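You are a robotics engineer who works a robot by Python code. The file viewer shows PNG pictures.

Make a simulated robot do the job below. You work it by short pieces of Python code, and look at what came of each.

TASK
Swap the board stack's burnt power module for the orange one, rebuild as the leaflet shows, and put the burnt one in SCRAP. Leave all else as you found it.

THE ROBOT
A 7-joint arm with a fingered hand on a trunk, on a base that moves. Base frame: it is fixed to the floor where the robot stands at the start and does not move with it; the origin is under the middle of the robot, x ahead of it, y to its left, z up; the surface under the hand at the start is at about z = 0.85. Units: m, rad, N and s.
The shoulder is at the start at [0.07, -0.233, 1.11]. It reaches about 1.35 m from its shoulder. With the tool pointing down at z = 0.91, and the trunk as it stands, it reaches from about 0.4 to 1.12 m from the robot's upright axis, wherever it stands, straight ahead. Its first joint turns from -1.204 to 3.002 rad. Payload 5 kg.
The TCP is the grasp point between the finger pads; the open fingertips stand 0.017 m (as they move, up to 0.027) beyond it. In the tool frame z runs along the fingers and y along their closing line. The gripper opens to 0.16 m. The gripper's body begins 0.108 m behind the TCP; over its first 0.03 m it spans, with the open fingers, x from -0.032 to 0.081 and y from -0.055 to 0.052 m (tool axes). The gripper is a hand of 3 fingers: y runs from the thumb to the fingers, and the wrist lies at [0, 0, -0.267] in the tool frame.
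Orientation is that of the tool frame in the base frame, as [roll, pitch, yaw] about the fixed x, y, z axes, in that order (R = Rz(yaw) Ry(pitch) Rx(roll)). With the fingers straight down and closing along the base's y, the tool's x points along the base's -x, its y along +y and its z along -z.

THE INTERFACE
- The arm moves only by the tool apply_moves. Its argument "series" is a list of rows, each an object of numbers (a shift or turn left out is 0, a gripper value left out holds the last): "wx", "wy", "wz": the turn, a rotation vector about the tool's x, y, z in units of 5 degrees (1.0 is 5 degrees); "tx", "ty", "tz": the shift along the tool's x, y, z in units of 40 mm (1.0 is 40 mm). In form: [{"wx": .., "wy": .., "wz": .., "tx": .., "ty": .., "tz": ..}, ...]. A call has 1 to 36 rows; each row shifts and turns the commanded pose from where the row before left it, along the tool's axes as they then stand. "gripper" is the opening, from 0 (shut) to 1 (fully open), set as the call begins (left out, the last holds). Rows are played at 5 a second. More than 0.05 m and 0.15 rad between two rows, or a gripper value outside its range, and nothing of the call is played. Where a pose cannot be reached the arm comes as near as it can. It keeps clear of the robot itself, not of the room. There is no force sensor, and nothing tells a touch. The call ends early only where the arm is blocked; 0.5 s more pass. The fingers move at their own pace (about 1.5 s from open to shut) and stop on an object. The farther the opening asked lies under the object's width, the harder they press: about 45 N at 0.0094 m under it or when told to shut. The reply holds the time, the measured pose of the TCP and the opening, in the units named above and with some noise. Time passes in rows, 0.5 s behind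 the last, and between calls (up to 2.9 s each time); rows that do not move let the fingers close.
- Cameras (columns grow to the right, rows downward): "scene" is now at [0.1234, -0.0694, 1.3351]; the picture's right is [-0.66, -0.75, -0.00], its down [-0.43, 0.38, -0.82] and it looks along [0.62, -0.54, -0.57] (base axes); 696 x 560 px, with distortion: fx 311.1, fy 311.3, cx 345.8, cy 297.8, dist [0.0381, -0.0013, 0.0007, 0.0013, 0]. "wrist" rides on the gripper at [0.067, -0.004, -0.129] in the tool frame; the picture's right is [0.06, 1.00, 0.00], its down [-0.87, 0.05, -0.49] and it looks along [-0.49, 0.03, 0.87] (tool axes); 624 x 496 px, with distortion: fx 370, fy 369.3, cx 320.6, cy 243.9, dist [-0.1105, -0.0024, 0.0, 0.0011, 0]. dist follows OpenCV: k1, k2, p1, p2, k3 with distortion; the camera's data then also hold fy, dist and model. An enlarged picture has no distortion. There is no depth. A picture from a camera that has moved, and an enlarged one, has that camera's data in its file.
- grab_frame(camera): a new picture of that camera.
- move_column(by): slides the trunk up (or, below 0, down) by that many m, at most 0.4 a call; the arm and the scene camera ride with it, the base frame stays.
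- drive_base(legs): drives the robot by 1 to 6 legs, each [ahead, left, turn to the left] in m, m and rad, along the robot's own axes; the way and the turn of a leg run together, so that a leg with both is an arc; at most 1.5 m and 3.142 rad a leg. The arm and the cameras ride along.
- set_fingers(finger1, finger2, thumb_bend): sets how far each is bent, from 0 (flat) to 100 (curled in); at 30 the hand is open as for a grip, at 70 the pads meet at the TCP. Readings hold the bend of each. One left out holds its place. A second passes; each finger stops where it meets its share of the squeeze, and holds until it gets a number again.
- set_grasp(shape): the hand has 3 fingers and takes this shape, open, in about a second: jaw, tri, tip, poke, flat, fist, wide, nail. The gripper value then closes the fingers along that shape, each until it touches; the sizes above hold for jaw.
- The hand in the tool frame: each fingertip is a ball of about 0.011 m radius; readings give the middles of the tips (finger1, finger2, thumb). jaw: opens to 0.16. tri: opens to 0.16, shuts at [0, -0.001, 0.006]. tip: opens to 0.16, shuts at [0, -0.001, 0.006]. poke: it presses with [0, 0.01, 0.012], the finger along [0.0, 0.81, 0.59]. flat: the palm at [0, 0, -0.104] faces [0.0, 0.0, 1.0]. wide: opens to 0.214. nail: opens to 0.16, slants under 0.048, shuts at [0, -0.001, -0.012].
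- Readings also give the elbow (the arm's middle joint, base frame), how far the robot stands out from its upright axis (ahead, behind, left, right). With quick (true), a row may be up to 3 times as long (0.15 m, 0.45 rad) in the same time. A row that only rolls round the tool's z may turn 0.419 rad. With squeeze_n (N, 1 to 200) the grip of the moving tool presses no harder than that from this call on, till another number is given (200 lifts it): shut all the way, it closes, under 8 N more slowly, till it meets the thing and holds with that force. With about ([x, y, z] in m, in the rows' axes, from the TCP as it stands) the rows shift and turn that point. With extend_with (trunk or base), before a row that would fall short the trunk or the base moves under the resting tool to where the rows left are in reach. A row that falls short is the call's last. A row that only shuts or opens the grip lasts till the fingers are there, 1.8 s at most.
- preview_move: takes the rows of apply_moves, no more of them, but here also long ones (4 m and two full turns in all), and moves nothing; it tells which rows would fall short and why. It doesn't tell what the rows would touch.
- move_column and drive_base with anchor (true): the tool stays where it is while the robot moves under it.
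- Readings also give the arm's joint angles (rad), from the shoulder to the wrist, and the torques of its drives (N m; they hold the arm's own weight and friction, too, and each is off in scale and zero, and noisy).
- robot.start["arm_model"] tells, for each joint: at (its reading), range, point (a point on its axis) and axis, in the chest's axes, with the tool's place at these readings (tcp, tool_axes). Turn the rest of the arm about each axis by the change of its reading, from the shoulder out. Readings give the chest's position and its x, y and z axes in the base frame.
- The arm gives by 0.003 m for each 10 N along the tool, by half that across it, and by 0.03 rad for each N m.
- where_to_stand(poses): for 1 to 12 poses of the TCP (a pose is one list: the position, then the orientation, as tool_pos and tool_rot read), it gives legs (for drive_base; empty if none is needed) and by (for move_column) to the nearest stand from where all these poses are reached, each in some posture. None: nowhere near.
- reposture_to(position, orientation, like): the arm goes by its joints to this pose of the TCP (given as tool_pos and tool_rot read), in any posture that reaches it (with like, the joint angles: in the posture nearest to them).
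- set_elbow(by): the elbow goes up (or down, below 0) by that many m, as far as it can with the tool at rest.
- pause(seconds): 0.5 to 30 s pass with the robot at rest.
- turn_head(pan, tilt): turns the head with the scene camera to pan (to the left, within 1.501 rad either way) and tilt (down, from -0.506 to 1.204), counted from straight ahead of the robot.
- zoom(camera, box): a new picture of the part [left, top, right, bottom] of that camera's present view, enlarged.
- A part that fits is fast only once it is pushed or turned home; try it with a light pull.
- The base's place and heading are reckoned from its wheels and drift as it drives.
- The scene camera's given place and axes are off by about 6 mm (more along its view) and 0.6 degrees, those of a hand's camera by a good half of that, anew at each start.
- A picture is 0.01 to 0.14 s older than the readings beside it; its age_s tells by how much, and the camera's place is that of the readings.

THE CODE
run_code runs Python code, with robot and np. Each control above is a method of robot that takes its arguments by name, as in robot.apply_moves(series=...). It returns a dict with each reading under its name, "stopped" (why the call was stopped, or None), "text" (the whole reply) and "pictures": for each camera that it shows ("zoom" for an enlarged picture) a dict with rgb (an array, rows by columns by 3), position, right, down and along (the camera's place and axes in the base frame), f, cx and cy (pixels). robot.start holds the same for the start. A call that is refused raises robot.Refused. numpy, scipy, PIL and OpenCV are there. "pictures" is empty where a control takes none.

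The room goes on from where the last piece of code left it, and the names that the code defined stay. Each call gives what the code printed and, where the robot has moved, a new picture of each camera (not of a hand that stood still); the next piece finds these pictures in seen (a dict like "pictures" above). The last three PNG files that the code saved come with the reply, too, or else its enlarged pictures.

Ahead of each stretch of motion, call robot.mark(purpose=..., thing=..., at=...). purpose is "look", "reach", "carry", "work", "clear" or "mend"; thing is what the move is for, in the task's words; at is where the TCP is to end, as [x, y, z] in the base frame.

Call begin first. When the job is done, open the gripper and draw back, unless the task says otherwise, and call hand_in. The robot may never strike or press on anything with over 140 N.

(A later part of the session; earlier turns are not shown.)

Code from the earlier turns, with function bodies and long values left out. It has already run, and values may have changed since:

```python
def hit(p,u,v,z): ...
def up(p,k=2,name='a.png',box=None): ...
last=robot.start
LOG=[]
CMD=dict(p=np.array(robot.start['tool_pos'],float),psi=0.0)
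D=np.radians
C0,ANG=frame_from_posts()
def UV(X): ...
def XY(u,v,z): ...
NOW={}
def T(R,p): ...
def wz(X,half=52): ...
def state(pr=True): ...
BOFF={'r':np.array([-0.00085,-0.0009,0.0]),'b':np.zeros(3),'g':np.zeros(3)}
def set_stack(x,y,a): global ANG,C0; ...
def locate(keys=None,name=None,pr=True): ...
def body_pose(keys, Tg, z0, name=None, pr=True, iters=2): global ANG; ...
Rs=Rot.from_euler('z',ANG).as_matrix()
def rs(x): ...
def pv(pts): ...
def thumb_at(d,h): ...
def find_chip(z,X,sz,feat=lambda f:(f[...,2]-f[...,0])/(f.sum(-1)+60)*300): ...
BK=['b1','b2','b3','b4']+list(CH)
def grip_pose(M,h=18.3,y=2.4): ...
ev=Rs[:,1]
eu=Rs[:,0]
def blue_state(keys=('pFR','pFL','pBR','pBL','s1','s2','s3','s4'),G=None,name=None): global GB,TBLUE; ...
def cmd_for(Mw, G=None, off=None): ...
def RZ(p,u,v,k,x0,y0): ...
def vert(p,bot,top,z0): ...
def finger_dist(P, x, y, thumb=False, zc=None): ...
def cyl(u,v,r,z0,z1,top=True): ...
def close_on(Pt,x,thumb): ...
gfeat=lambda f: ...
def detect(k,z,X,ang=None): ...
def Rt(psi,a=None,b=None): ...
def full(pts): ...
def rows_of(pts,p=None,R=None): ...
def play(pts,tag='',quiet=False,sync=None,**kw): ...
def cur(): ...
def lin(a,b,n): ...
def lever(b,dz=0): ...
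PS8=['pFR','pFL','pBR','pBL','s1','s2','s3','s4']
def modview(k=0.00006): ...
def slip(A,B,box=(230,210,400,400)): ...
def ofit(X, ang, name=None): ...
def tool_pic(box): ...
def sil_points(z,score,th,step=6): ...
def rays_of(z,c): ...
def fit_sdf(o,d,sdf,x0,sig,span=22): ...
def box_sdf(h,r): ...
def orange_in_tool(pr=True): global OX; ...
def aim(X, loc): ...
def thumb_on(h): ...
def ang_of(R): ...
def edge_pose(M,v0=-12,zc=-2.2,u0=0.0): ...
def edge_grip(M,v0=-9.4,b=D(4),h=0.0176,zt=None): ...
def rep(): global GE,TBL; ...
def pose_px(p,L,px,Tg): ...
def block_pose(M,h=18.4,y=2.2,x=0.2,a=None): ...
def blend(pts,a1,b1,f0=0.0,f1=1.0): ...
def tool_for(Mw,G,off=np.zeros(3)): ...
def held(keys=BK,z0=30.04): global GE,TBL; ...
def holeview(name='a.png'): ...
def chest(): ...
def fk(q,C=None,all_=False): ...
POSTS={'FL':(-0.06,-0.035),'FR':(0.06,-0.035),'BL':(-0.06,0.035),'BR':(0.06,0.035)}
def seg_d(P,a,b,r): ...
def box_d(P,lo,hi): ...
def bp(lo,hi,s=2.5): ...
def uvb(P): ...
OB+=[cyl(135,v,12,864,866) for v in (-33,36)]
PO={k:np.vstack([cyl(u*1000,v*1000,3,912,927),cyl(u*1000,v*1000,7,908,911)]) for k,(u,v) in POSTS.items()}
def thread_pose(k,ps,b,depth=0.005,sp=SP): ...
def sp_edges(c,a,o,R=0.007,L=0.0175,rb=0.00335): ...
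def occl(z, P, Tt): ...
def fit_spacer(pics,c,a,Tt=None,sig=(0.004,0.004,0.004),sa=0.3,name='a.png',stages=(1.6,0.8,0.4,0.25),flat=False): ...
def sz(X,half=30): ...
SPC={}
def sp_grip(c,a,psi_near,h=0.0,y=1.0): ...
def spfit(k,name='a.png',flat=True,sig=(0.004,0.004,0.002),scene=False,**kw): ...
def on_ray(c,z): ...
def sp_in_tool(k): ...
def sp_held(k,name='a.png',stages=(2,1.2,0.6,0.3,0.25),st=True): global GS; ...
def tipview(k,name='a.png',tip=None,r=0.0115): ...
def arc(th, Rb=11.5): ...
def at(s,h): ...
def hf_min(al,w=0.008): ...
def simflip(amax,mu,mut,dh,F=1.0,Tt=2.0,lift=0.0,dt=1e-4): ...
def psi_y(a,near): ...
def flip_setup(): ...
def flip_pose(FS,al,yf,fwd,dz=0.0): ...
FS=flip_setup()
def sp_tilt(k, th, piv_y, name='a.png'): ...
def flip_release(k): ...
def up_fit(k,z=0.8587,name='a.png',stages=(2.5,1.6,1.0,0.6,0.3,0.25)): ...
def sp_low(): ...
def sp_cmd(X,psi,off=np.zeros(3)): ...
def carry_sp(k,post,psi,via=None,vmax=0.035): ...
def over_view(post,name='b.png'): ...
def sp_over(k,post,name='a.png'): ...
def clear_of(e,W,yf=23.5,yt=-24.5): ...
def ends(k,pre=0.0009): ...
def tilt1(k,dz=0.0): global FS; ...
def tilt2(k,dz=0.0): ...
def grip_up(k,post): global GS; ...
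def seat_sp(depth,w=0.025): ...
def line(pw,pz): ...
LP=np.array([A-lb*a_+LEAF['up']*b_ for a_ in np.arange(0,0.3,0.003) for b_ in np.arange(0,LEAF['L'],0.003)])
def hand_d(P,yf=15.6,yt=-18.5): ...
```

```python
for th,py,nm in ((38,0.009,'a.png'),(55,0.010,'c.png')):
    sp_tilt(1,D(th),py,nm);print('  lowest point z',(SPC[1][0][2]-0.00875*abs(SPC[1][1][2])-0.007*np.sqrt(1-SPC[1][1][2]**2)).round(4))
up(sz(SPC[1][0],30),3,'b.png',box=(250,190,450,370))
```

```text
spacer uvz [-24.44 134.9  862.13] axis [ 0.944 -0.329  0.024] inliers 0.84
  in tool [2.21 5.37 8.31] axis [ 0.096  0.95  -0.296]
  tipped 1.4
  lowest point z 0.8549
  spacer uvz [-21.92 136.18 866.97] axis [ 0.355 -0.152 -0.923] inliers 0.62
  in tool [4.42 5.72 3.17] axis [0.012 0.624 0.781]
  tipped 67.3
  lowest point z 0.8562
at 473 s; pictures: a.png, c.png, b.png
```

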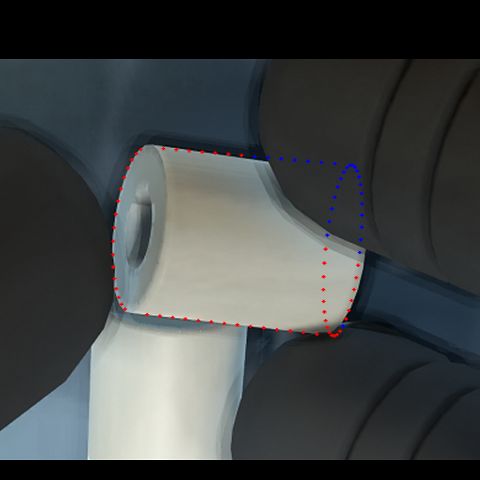

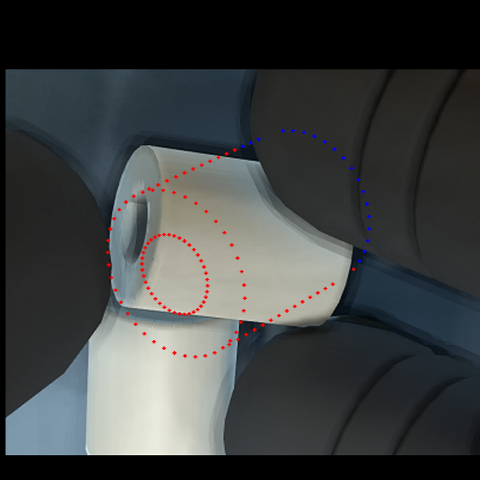

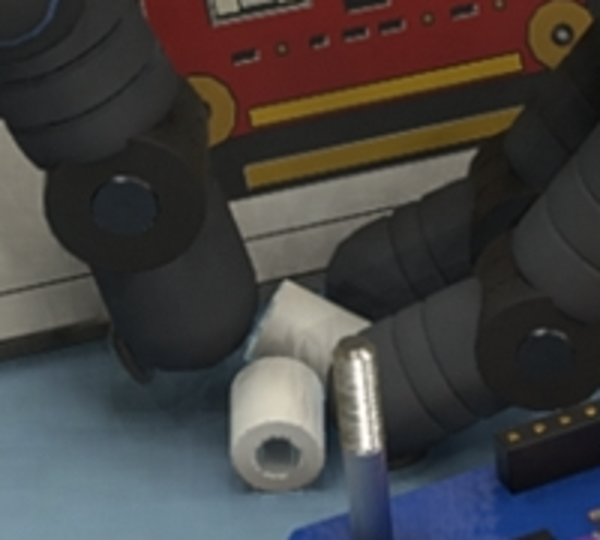

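```python
pts=[flip_pose(FS,D(t),yf,t/16*0.003,0.0) for t,yf in ((20,0.0152),(25,0.0142),(30,0.0132),(35,0.0126),(39,0.0124))]
play(pts,'tilt 2',sync=False,gripper=0.003/0.16,squeeze_n=2)
state()
sp_tilt(1,D(62),0.010,'a.png');sp_tilt(1,D(73),0.0115,'c.png')
up(sz(SPC[1][0],30),3,'b.png',box=(250,190,450,370))
```

```text
t 474.3 cmd [ 0.7702 -0.4532  0.8726] 146.5 w 0.0 tips [[15.4, 9.7, 6.0], [-14.9, 9.9, 5.4], [-0.1, -10.6, 4.6]] j [-0.761, 1.892, 0.656, 1.85, -0.716, 0.436, -1.838]
  TCP [ 0.772  -0.4527  0.874 ] off [ 1.9  0.5  1.4 -0.6  0.6 -1.5]
  spacer uvz [-17.27 131.72 860.85] axis [ 0.433 -0.248 -0.867] inliers 0.85
  in tool [ 0.72  7.39 10.95] axis [ 0.043 -0.931 -0.362]
  tipped 60.1
  spacer uvz [-20.07 129.01 859.53] axis [ 0.34  -0.417 -0.843] inliers 0.75
  in tool [-2.91  7.13 12.85] axis [ 0.235 -0.906 -0.352]
  tipped 57.5
at 474 s; pictures: scene, wrist, a.png, c.png, b.png
```

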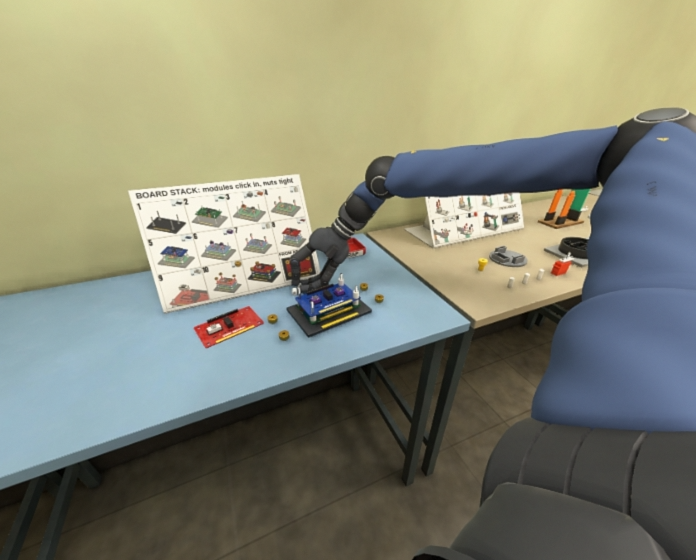

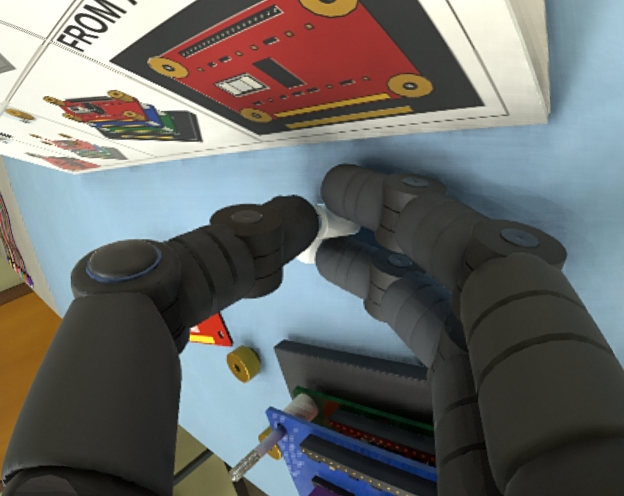

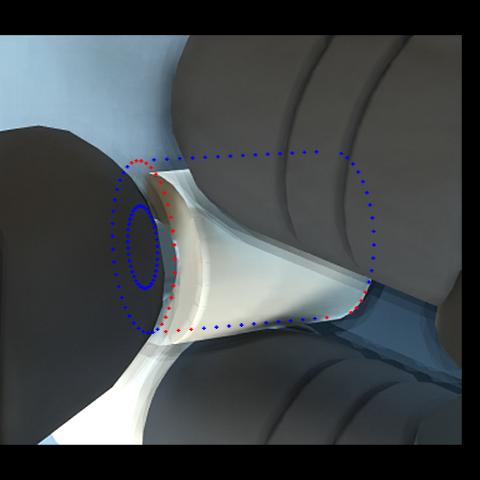

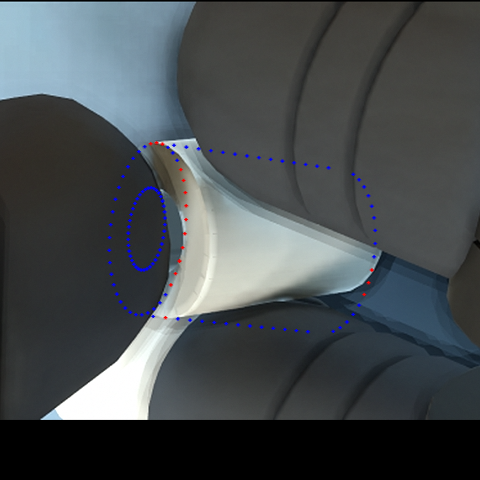

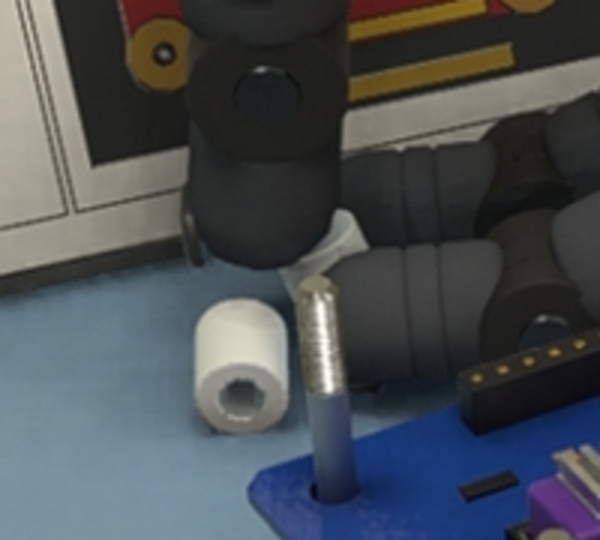

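```python
SPC[1]=(NOW['p']+NOW['R']@np.array([-0.0003,0.0086,0.011]),NOW['R']@np.array([0,0.81,0.59]))
spfit(1,'a.png',flat=False,sig=(0.002,)*3,stages=(1.2,0.8,0.5,0.3));print('tipped',np.degrees(np.arcsin(abs(SPC[1][1][2]))))
z=sz(SPC[1][0],30);X=hit(z,250+241/3,190+366/3,0.8575)
SPC[2]=fit_spacer([z],X,SPC[2][1],flat=True,sig=(0.003,0.003,0.0003),name='c.png',stages=(2,1.2,0.6))
print('S2 rel',(Rt(CMD['psi'],0,0).T@(SPC[2][0]-SPC[1][0])*1000).round(1))
```

```text
spacer uvz [-16.45 129.93 860.05] axis [ 0.255 -0.064 -0.965] inliers 0.74
  in tool [-0.56  9.06 10.63] axis [0.049 0.807 0.588]
tipped 74.76586996298353
  spacer uvz [-35.73 123.32 857.49] axis [ 0.291  0.957 -0.   ] inliers 0.83
S2 rel [-14.1 -14.7   2.6]
at 474 s; pictures: a.png, c.png
```

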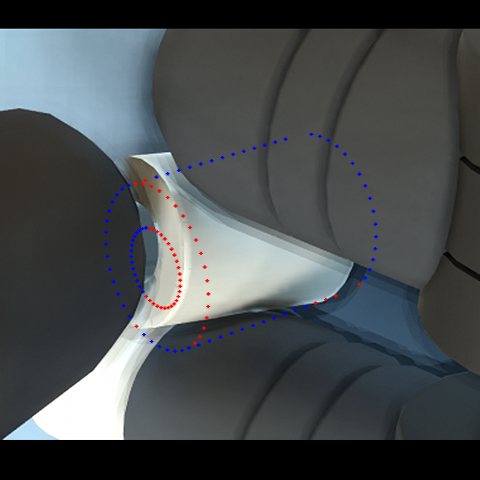

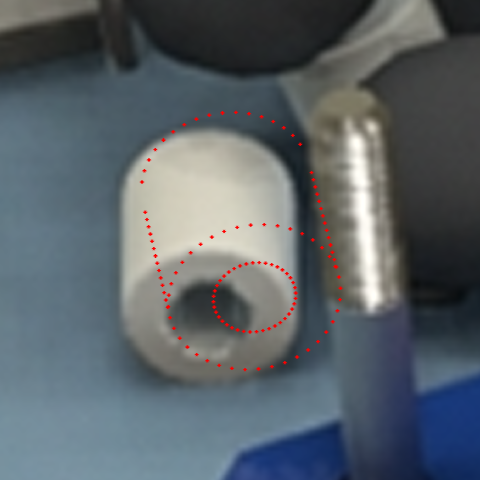

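```python
SPC[1]=(NOW['p']+NOW['R']@np.array([0.0,0.0078,0.0108]),NOW['R']@np.array([0,0.835,0.55]))
SPC[2]=(XY(-0.0385,0.1225,0.8575),eu*0.41+ev*0.912)
def flip_release(k,high=0.003):
    c,a=SPC[k];fw=FS['fw'];a=a*np.sign(a@fw);u=np.cross(np.cross(a,[0,0,1.]),a);u/=np.linalg.norm(u)
    piv=c+a*0.00875-u*0.007;cu=np.append((piv+fw*0.007)[:2],0.8587)
    al=CMD['tilt'];f0=(CMD['p']+Rt(CMD['psi'])@np.array([0,0.0124,0.006])-FS['B'])@fw
    end=np.append((cu-fw*0.0042-NOW['off'])[:2],FS['B'][2]+0.006+high)
    f1=(end+Rt(FS['psi'],D(-1),0)@np.array([0,0.0236,0.006])-FS['B'])@fw
    pts=[flip_pose(FS,al,0.018,f0+0.006,0.001),flip_pose(FS,al-D(2),0.0236,f0+0.012,0.002)]
    n=int(np.ceil((al-D(1))/0.135));pts+=[flip_pose(FS,al-D(2)+(D(1)-al)*(i+1)/n,0.0236,f0+0.012+(f1-f0-0.012)*(i+1)/n,0.002+(high-0.002)*(i+1)/n) for i in range(n)]
    print(f0,f1);play(pts,'flip release',sync=False,gripper=0.026/0.16,squeeze_n=30)
    SPC[k]=(cu,np.array([0,0,1.]));state()
flip_release(1,0.009)
up(wz(SPC[1][0],90),1.4,'b.png')
up_fit(1);spfit(2,'c.png',stages=(3,2,1.2,0.6,0.3),sig=(0.003,0.003,0.001))
```

```text
0.007312500000000021 0.02321684143766916
t 476.2 cmd [ 0.7713 -0.4516  0.8753] 146.5 w 0.0264 tips [[15.1, 22.3, 6.0], [-14.6, 23.5, 6.4], [0.3, -25.5, 4.6]] j [-0.785, 2.391, 0.574, 1.733, -1.11, 0.464, -1.747]
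  TCP [ 0.7729 -0.4519  0.8759] off [ 1.7 -0.3  0.7 -1.1 -2.8 -1.6]
  spacer uvz [-15.18 129.41 858.83] axis [ 0.    -0.001  1.   ] inliers 0.97
  in tool [-0.82  2.64 17.15] axis [ 0.002  0.017 -1.   ]
  spacer uvz [-38.09 122.27 857.02] axis [0.409 0.912 0.   ] inliers 0.94
  in tool [-16.95 -15.17  18.61] axis [ 1.    -0.013  0.003]
at 476 s; pictures: scene, wrist, b.png, a.png, c.png
```

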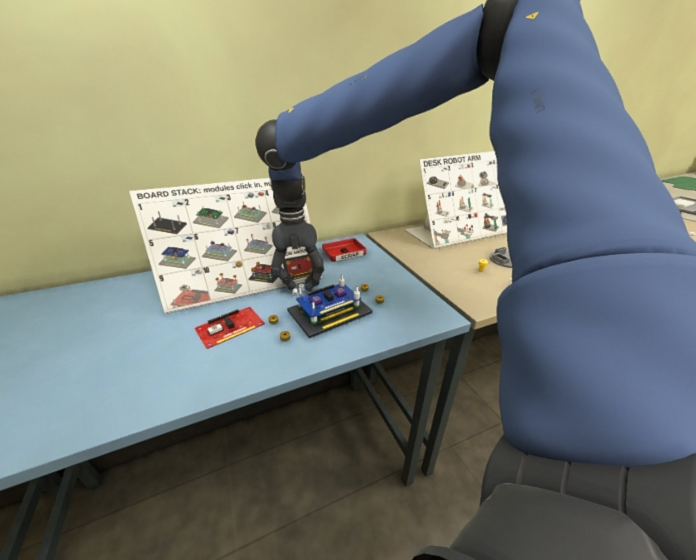

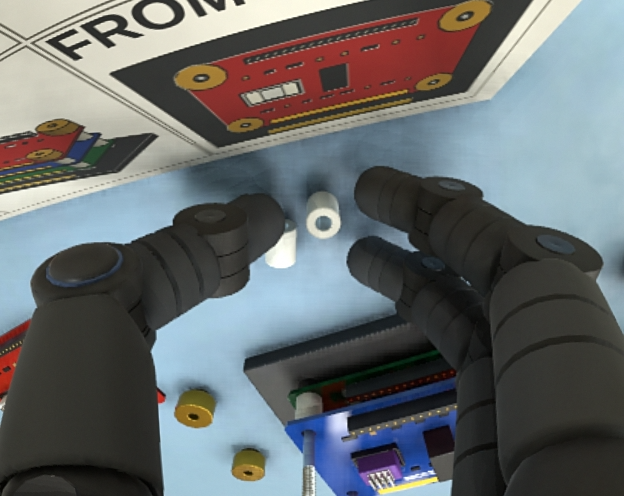

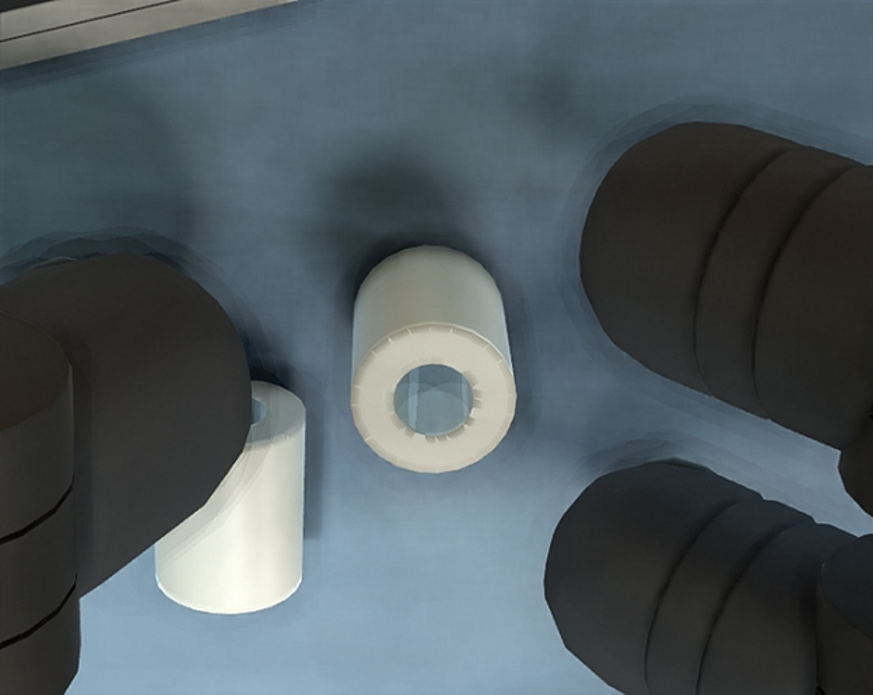

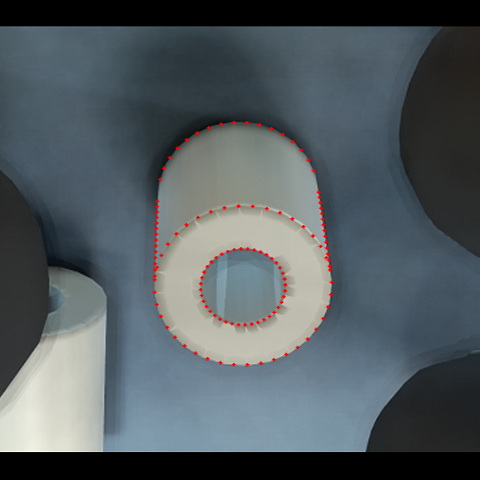

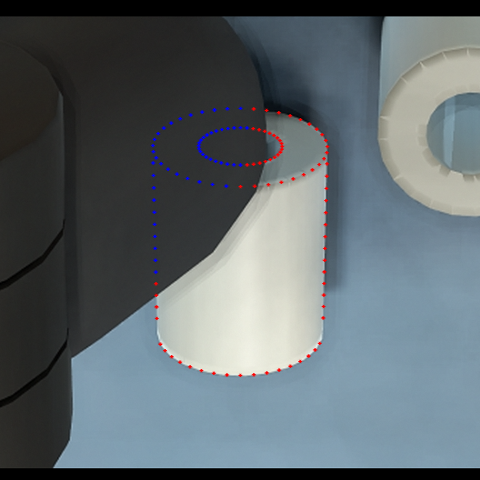

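```python
ps=CMD['psi']-D(20);c=SPC[1][0];R1=Rt(ps,D(-1),0)
q=c-R1@np.array([0,0.0042,0.0115])-NOW['off']*0.8;p0=CMD['p'].copy();ps0=CMD['psi']
robot.mark(purpose='reach',thing='spacer',at=[float(x) for x in q])
pts=[(p0+(q-p0)*f*[1,1,g_],ps0+(ps-ps0)*f) for f,g_ in ((0.36,0.1),(0.72,0.4),(1,0.85),(1,1))]
print([clear_of(e,LP)[0] for e in full(pts)])
play(pts,'S1 round',sync=False)
state();up_fit(1)
```

```text
[np.float64(13.1), np.float64(9.2), np.float64(5.7), np.float64(5.4)]
t 477.2 cmd [ 0.7729 -0.4511  0.8697] 126.5 w 0.0264 tips [[15.1, 22.3, 6.0], [-14.6, 23.5, 6.4], [0.3, -25.5, 4.6]] j [-0.819, 2.37, 0.627, 1.719, -1.152, 0.454, -1.415]
  TCP [ 0.7735 -0.4503  0.8696] off [ 0.6  0.7 -0.1  1.   2.4 -1.7]
  spacer uvz [-15.63 128.3  858.57] axis [-0.002 -0.     1.   ] inliers 0.92
  in tool [ 0.1   4.64 11.16] axis [ 0.004 -0.018  1.   ]
at 477 s; pictures: scene, wrist, a.png
```

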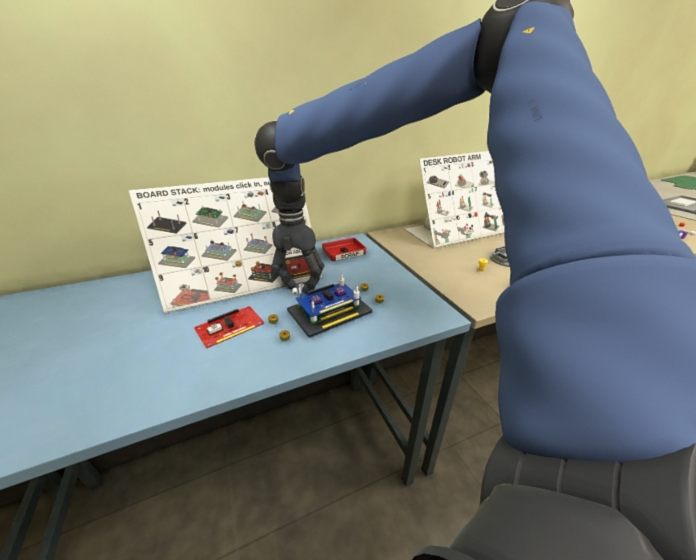

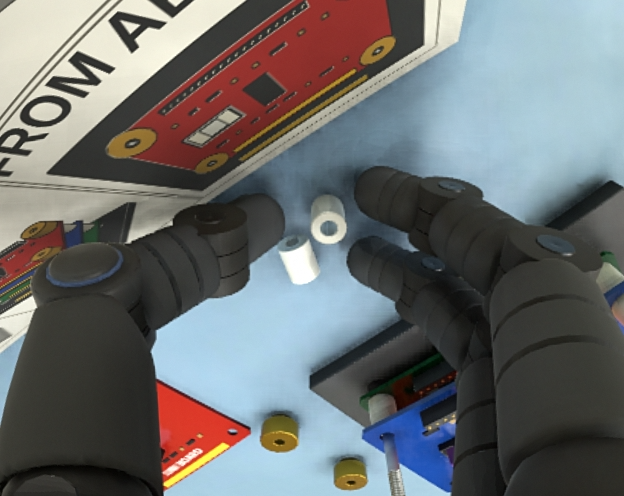

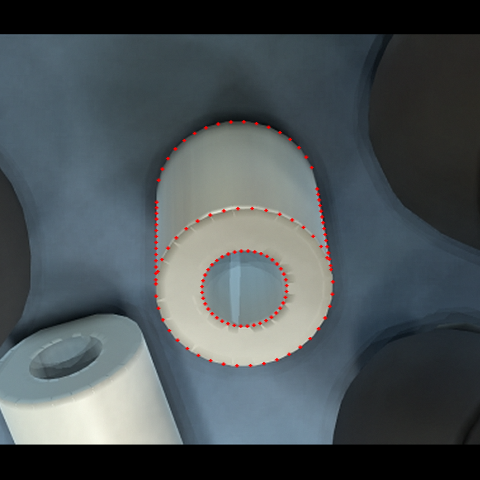

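```python
grip_up(1,'FL')
spfit(2,'c.png',stages=(3,2,1.2,0.6,0.3),sig=(0.003,0.003,0.001))
```

```text
TCP [ 0.7731 -0.4501  0.8692] off [ 0.6  1.3  0.8  2.1  2.2 -0.3]
  spacer uvz [-15.21 127.33 858.64] axis [ 0.004 -0.003  1.   ] inliers 0.91
  in tool [ 0.09  5.48 10.7 ] axis [ 0.002 -0.023  1.   ]
t 479.9 cmd [ 0.7726 -0.4514  0.8905] 126.5 w 0.0 tips [[14.9, 12.2, 6.8], [-15.0, 10.4, 6.1], [0.0, -10.4, 5.1]] j [-0.791, 2.377, 0.621, 1.712, -1.168, 0.478, -1.428]
  TCP [ 0.7744 -0.4522  0.8892] off [ 1.9 -0.8 -1.2  2.8  1.7  0.1]
  spacer uvz [-12.39 127.69 879.15] axis [-0.037 -0.03  -0.999] inliers 0.82
  in tool [-0.08  7.09 10.22] axis [ 0.044  0.022 -0.999]
  spacer uvz [-37.16 122.74 856.98] axis [0.538 0.843 0.   ] inliers 1.00
  in tool [-20.98  -7.38  32.21] axis [ 0.977 -0.211 -0.007]
at 480 s; pictures: scene, wrist, b.png, a.png, c.png
```

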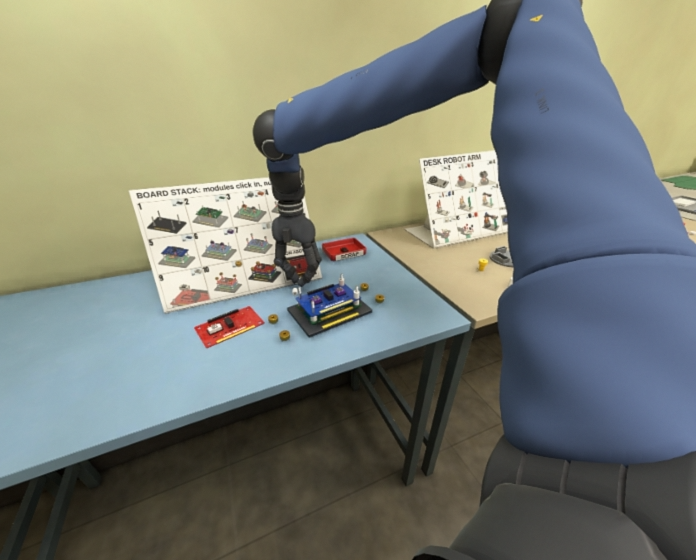

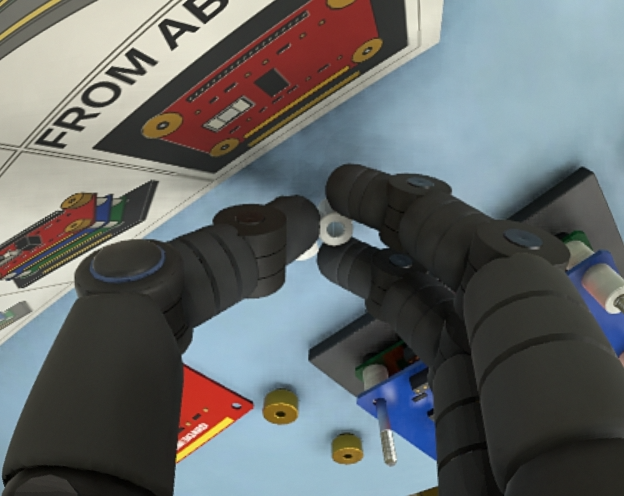

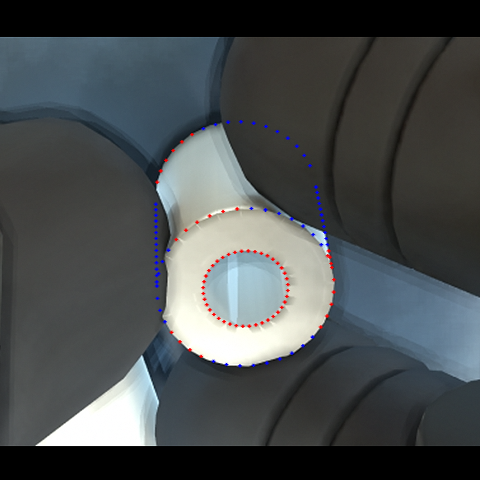

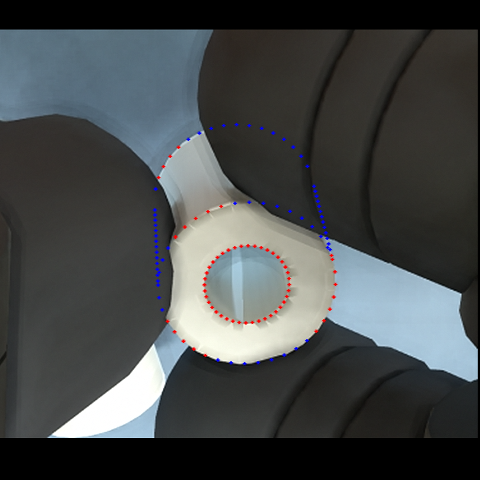

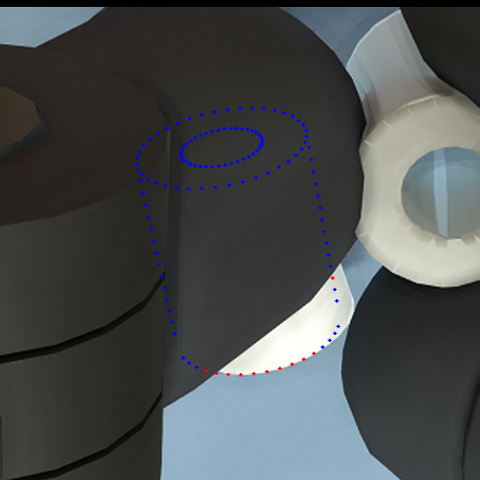

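```python
SPC[2]=(XY(-0.0381,0.1223,0.8573),eu*0.409+ev*0.912)
carry_sp(1,'FL',CMD['psi'],via=[XY(-0.018,0.112,0)]);e=sp_over(1,'FL');over_view('FL')
```

```text
t 482.1 cmd [ 0.6206 -0.3801  0.9498] 126.5 w 0.0 tips [[14.9, 12.2, 6.8], [-15.0, 10.4, 6.1], [0.0, -10.4, 5.1]] j [-0.545, 2.314, 0.634, 2.131, -1.211, 0.452, -1.136]
  feats b1 b4 c1 c2 c3 c4 c5 c6 c7 c8 c20 c21 c22 (3 dropped) max 0.05 shift [-0.0674  0.9679 -0.3465  0.1684  0.0244  0.6778] {'r': [-0.6, -0.8, 0.2], 'b': [0.1, -0.2, 0.8], 'g': [0.1, -0.2, 2.7]}
  TCP [ 0.6243 -0.3787  0.9507] off [ 3.7  1.3  0.9  4.3  0.8 -1.3]
  spacer uvz [-61.91 -31.55 940.82] axis [0.005 0.002 1.   ] inliers 0.97
  in tool [-0.04  7.09  9.99] axis [ 0.045  0.023 -0.999]
  lower end from post tip [-1.95  3.43  5.07]
at 482 s; pictures: scene, wrist, c.png, a.png, b.png
```

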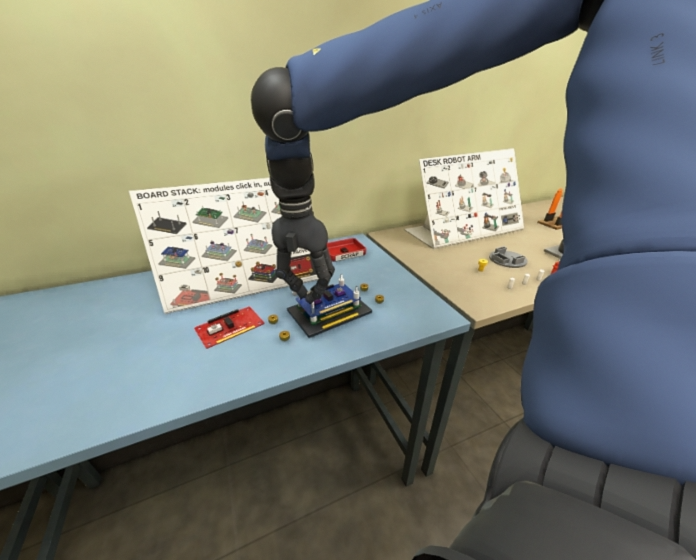

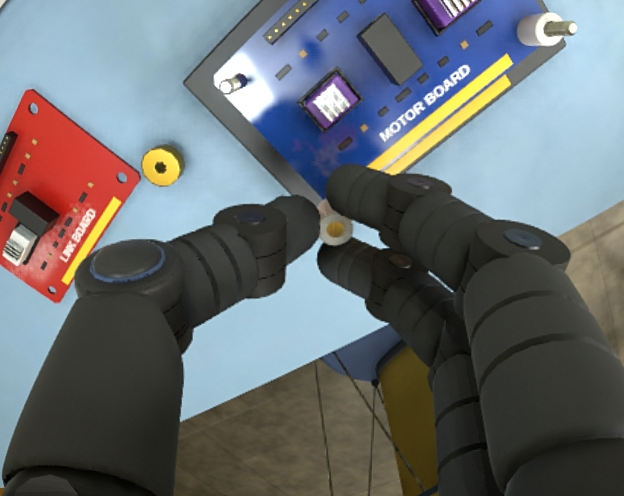

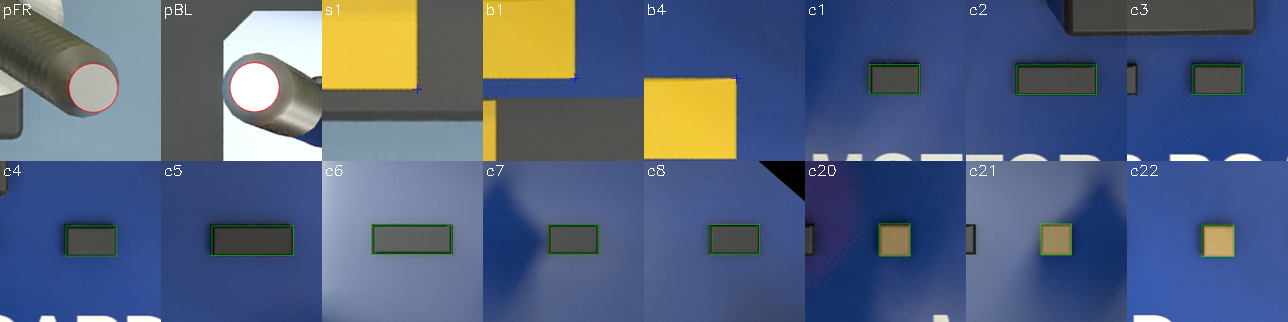

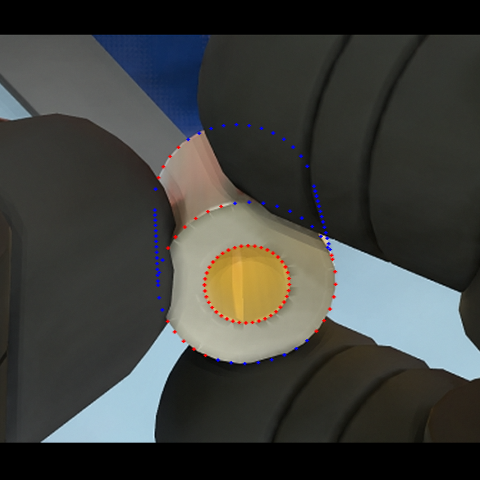

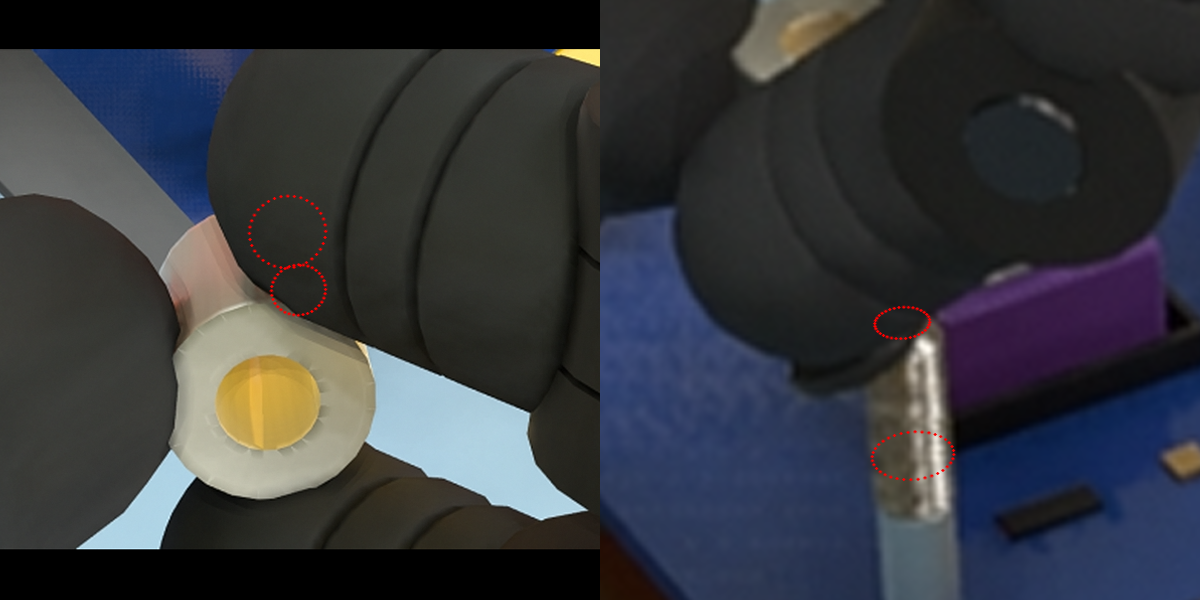

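```python
def sp_over(k,post,name='a.png'):
    state(False);n=locate(PS8,'c.png')
    M=body_pose(BK,T(Rs,XY(0,0,0.8932)),30.04)
    sp_held(k,name,stages=(1.6,0.8,0.4,0.25),st=False)
    low=NOW['p']+NOW['R']@sp_low()[0];e=UV(low)-np.array([*POSTS[post],0.927])*1000;print('  lower end from post tip',e.round(2));return e
e=sp_over(1,'FL')
```

```text
feats pFR pBL s1 (0 dropped) max 0.02 shift [ 0.6903  0.9337  0.0022  0.3508 -0.3046  0.35  ] {'r': [-0.6, -0.8, 0.2], 'b': [0.1, -0.2, 0.8], 'g': [0.1, -0.2, 2.7]}
  TCP [ 0.6251 -0.3787  0.951 ] off [ 4.4  1.3  1.2  4.5  0.4 -1.6]
  board b1 b4 c0 c1 c2 c3 c4 c5 c6 c7 c8 c20 c21 c22 | uvz [ -0.1    0.74 893.3 ] rot deg [ 0.32  0.03 -0.02] sd [0.03 0.03 0.19] [0.43 0.22 0.03] | in tool [64.   27.66 60.91]
  spacer uvz [-61.95 -30.76 941.26] axis [0.008 0.001 1.   ] inliers 0.95
  in tool [0.02 7.1  9.9 ] axis [ 0.047  0.025 -0.999]
  lower end from post tip [-2.03  4.22  5.51]
at 482 s; pictures: c.png, a.png
```

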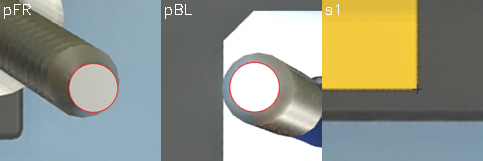

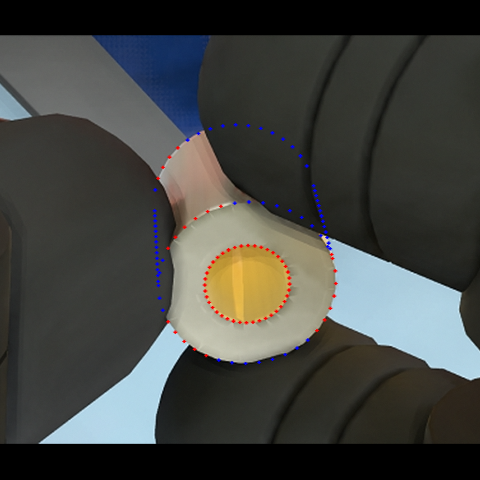

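```python
BOFF['b']=np.array([-0.0001,0.00076,-0.0003]);set_stack(C0[0],C0[1],ANG)
def sp_align(e,gap=1.8):
    p0=CMD['p'].copy();q=p0-eu*e[0]/1000-ev*e[1]/1000;d=(e[2]-gap)/1000
    play([(p0*0.2+q*0.8-[0,0,d*0.3],CMD['psi']),(q-[0,0,d],CMD['psi'])],'spacer align',sync=False)
sp_align(e);e=sp_over(1,'FL');over_view('FL')
```

```text
t 482.8 cmd [ 0.6161 -0.3814  0.9461] 126.5 w 0.0 tips [[14.9, 12.2, 6.8], [-15.0, 10.4, 6.1], [0.0, -10.4, 5.1]] j [-0.539, 2.306, 0.628, 2.145, -1.211, 0.443, -1.133]
  feats pFR pBL s1 (0 dropped) max 0.05 shift [ 0.4369 -0.0895  0.3237  0.5445 -0.543  -0.3417] {'r': [-0.6, -0.8, 0.2], 'b': [-0.1, 0.8, -0.3], 'g': [0.1, -0.2, 2.7]}
  TCP [ 0.6196 -0.381   0.9474] off [ 3.5  0.4  1.3  4.8 -0.2 -1.7]
  board b1 b4 c0 c1 c2 c3 c4 c5 c6 c7 c8 c20 c21 c22 | uvz [ -0.12   0.78 893.29] rot deg [ 0.13  0.05 -0.03] sd [0.03 0.03 0.19] [0.47 0.27 0.03] | in tool [65.6  22.   57.27]
  spacer uvz [-58.91 -35.83 937.67] axis [0.008 0.    1.   ] inliers 0.95
  in tool [0.03 7.11 9.9 ] axis [ 0.046  0.024 -0.999]
  lower end from post tip [ 1.02 -0.83  1.92]
at 483 s; pictures: scene, wrist, c.png, a.png, b.png
```

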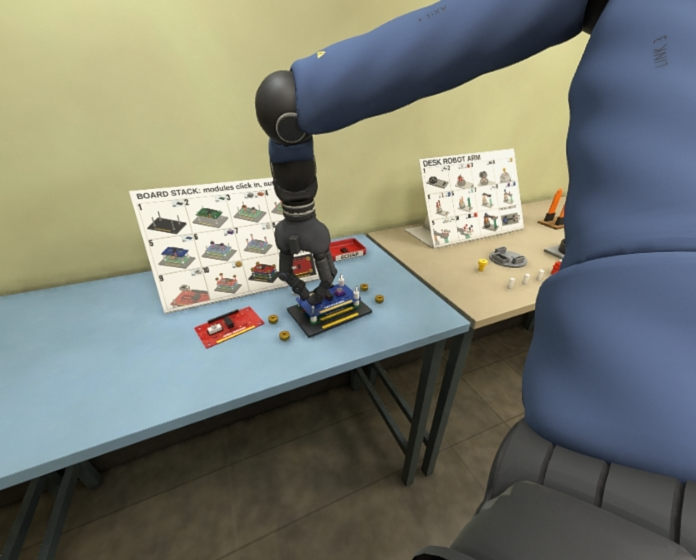

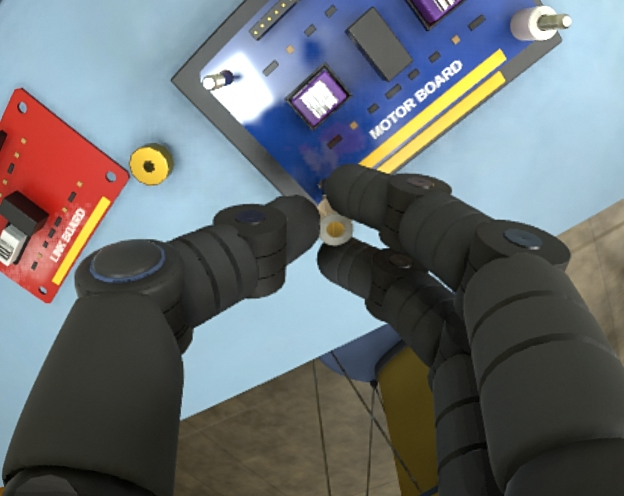

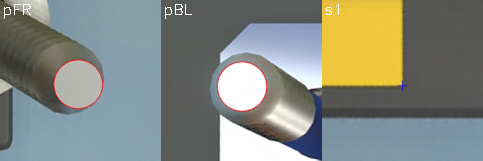

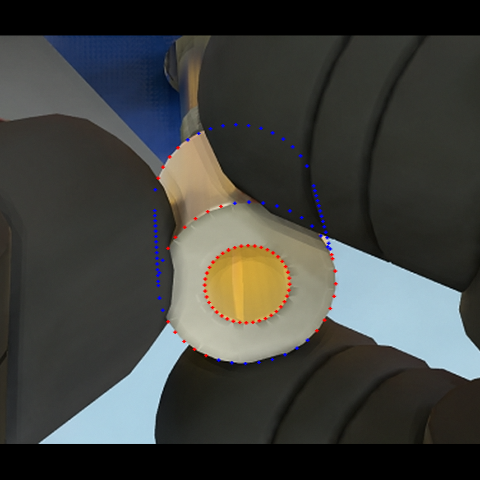

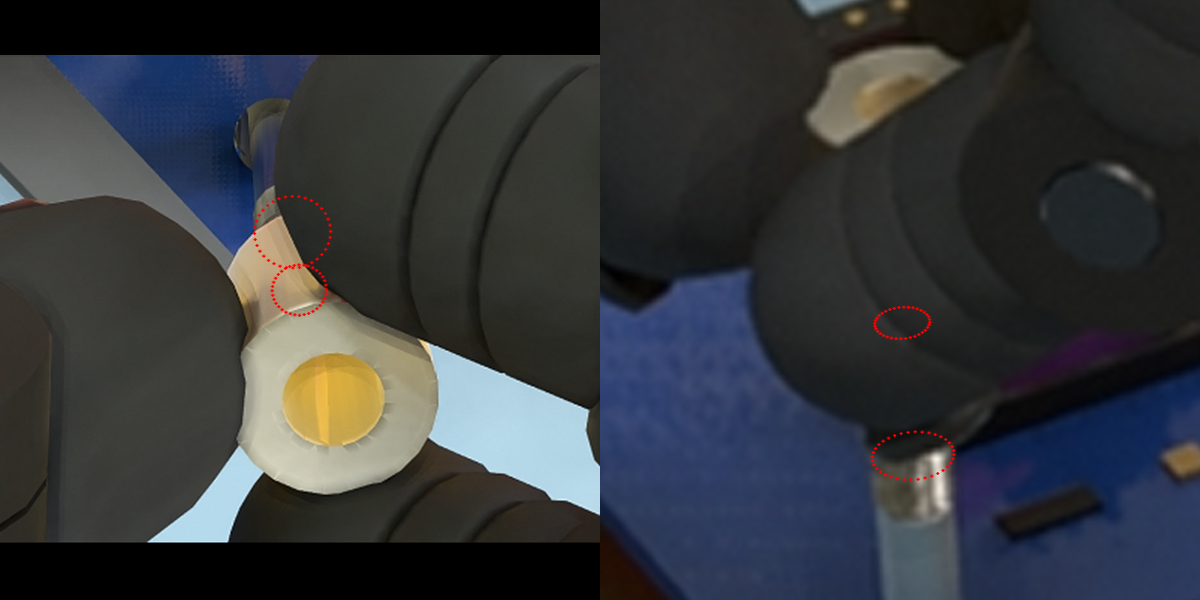

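```python
q=CMD['p']-eu*0.001+ev*0.0008
play([(q-[0,0,d],CMD['psi']) for d in (0.0004,0.002,0.0045,0.0075)],'S1 enter',sync=False)
e=sp_over(1,'FL');over_view('FL')
```

```text
t 483.9 cmd [ 0.6171 -0.3806  0.9386] 126.5 w 0.0 tips [[14.9, 12.2, 6.8], [-15.0, 10.4, 6.1], [0.0, -10.4, 5.1]] j [-0.552, 2.306, 0.625, 2.147, -1.203, 0.433, -1.129]
  feats pFR pBL s1 (0 dropped) max 0.02 shift [ 0.9959  0.9385  0.3943 -0.0599  0.279   1.137 ] {'r': [-0.6, -0.8, 0.2], 'b': [-0.1, 0.8, -0.3], 'g': [0.1, -0.2, 2.7]}
  TCP [ 0.6204 -0.3807  0.9396] off [ 3.4 -0.1  1.   4.3 -0.4 -1.6]
  board b1 b4 c0 c1 c2 c3 c4 c5 c6 c7 c8 c20 c21 c22 | uvz [ -0.1    0.78 893.34] rot deg [ 0.12  0.17 -0.03] sd [0.03 0.03 0.18] [0.45 0.25 0.03] | in tool [65.64 23.02 49.46]
  spacer uvz [-59.4  -35.07 929.79] axis [0.009 0.001 1.   ] inliers 0.95
  in tool [-0.06  7.08  9.96] axis [ 0.048  0.025 -0.999]
  lower end from post tip [ 0.52 -0.08 -5.96]
at 484 s; pictures: scene, wrist, c.png, a.png, b.png
```

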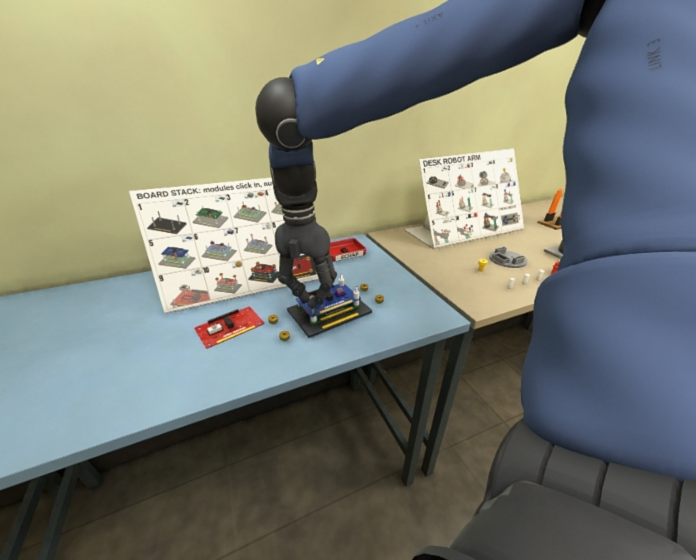

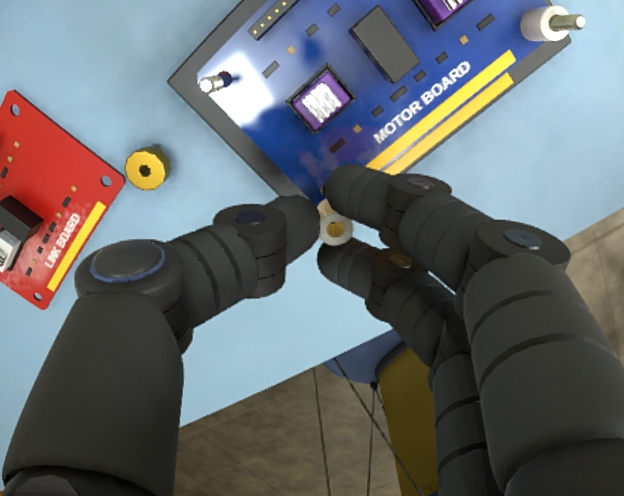

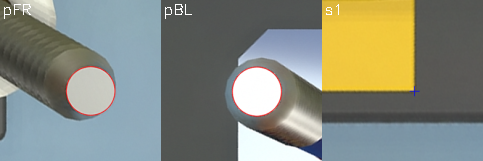

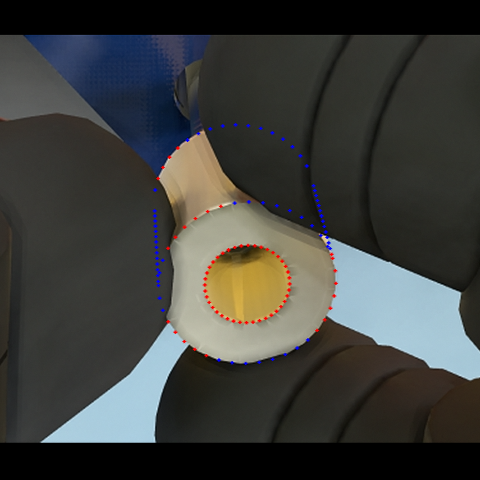

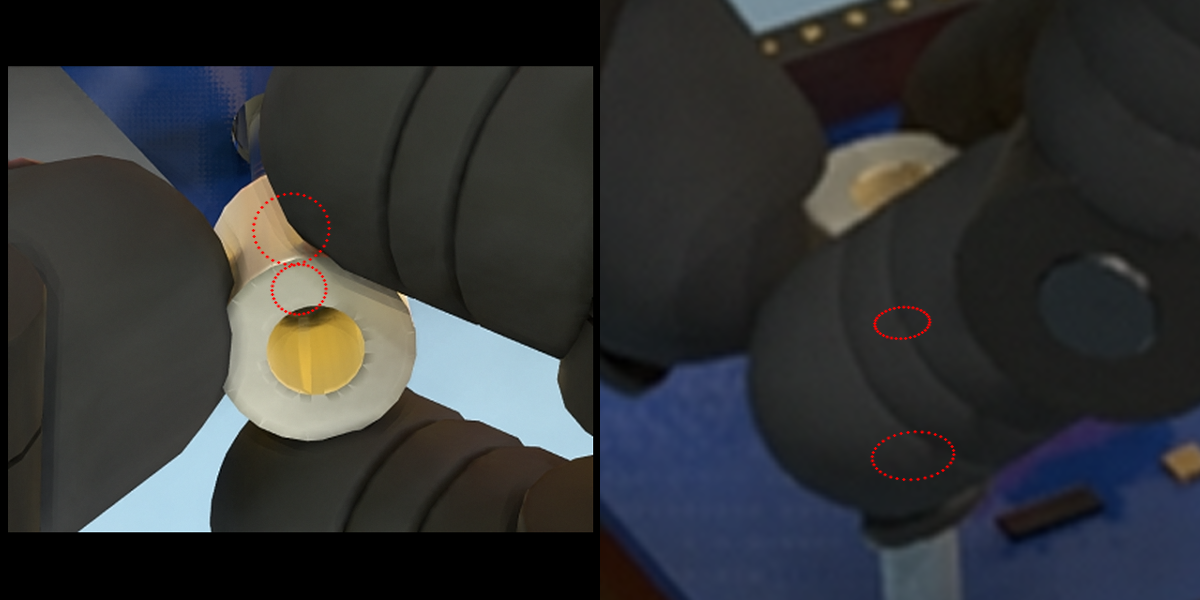

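```python
seat_sp(0.024)
c,a=SPC[2];fw=-a*np.sign(a@ev);ps=psi_y(fw,D(57));print(np.degrees(ps))
STK=uvb(np.vstack(list(PO.values())+OB[:5]+[bp((-90,-62,862),(90,60,862.8),4)]+[cyl(-133,v,12,864,866) for v in (-36,37)]))
for al in (0,16,25,30,35,39):
    B=np.append((c+fw*(0.014+al/39*0.007))[:2],0.8637);e_=(B-Rt(ps,D(al),0)@np.array([0,0.0165,0.006]),ps,D(al),0)
    print(al,clear_of(e_,LP),clear_of(e_,STK,15,-16),clear_of(e_,STK),pv(lin(cur(),e_,6))[:60])
up(sz(XY(0.0,0.06,0.89)),1.5,'a.png')
```

```text
t 487.5 cmd [ 0.6171 -0.3806  0.958 ] 126.5 w 0.0248 tips [[14.6, 23.2, 5.9], [-15.0, 23.2, 5.5], [0.2, -24.2, 4.7]] j [-0.524, 2.307, 0.634, 2.143, -1.223, 0.463, -1.136]
  TCP [ 0.6169 -0.3807  0.9583] off [-0.2 -0.2  0.3  3.1  1.3 -2.1]
  feats b1 b2 b3 b4 c0 c1 c2 c3 c4 c5 c6 c7 c8 c20 c21 c22 (4 dropped) max 0.05 shift [ 0.3716  1.0204  0.0499 -0.0419  0.1387  1.039 ] {'r': [-0.6, -0.8, 0.2], 'b': [-0.1, 0.8, -0.3], 'g': [0.1, -0.2, 2.7]}
  TCP [ 0.6173 -0.3797  0.9583] off [ 0.2  0.8  0.3  3.1  1.5 -1.1]
57.133791283507215
0 (np.float64(3.4), array([ -5., -53.,  -7.])) (np.float64(16.5), array([33., 56.,  7.])) (np.float64(11.6), array([22., 61.,  7.])) every row is in reach
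16 (np.float64(13.4), array([-11., -39.,  27.])) (np.float64(4.9), array([ 15.,  66., -57.])) (np.float64(-2.6), array([ 15.,  66., -56.])) every row is in reach
25 (np.float64(19.2), array([-11., -42.,  33.])) (np.float64(-2.3), array([ 16.,  57., -46.])) (np.float64(-9.3), array([ 16.,  57., -46.])) every row is in reach
30 (np.float64(22.8), array([-12., -42.,  37.])) (np.float64(-8.2), array([ 16.,  52., -49.])) (np.float64(-12.6), array([ 16.,  52., -49.])) every row is in reach
35 (np.float64(26.8), array([-12., -43.,  41.])) (np.float64(-14.0), array([ 15.,  35., -82.])) (np.float64(-13.9), array([ 15.,  41., -73.])) every row is in reach
39 (np.float64(30.0), array([-15., -40.,  45.])) (np.float64(-13.8), array([ 15.,  35., -84.])) (np.float64(-13.9), array([ 15.,  39., -78.])) every row is in reach
at 487 s; pictures: scene, wrist, a.png
```

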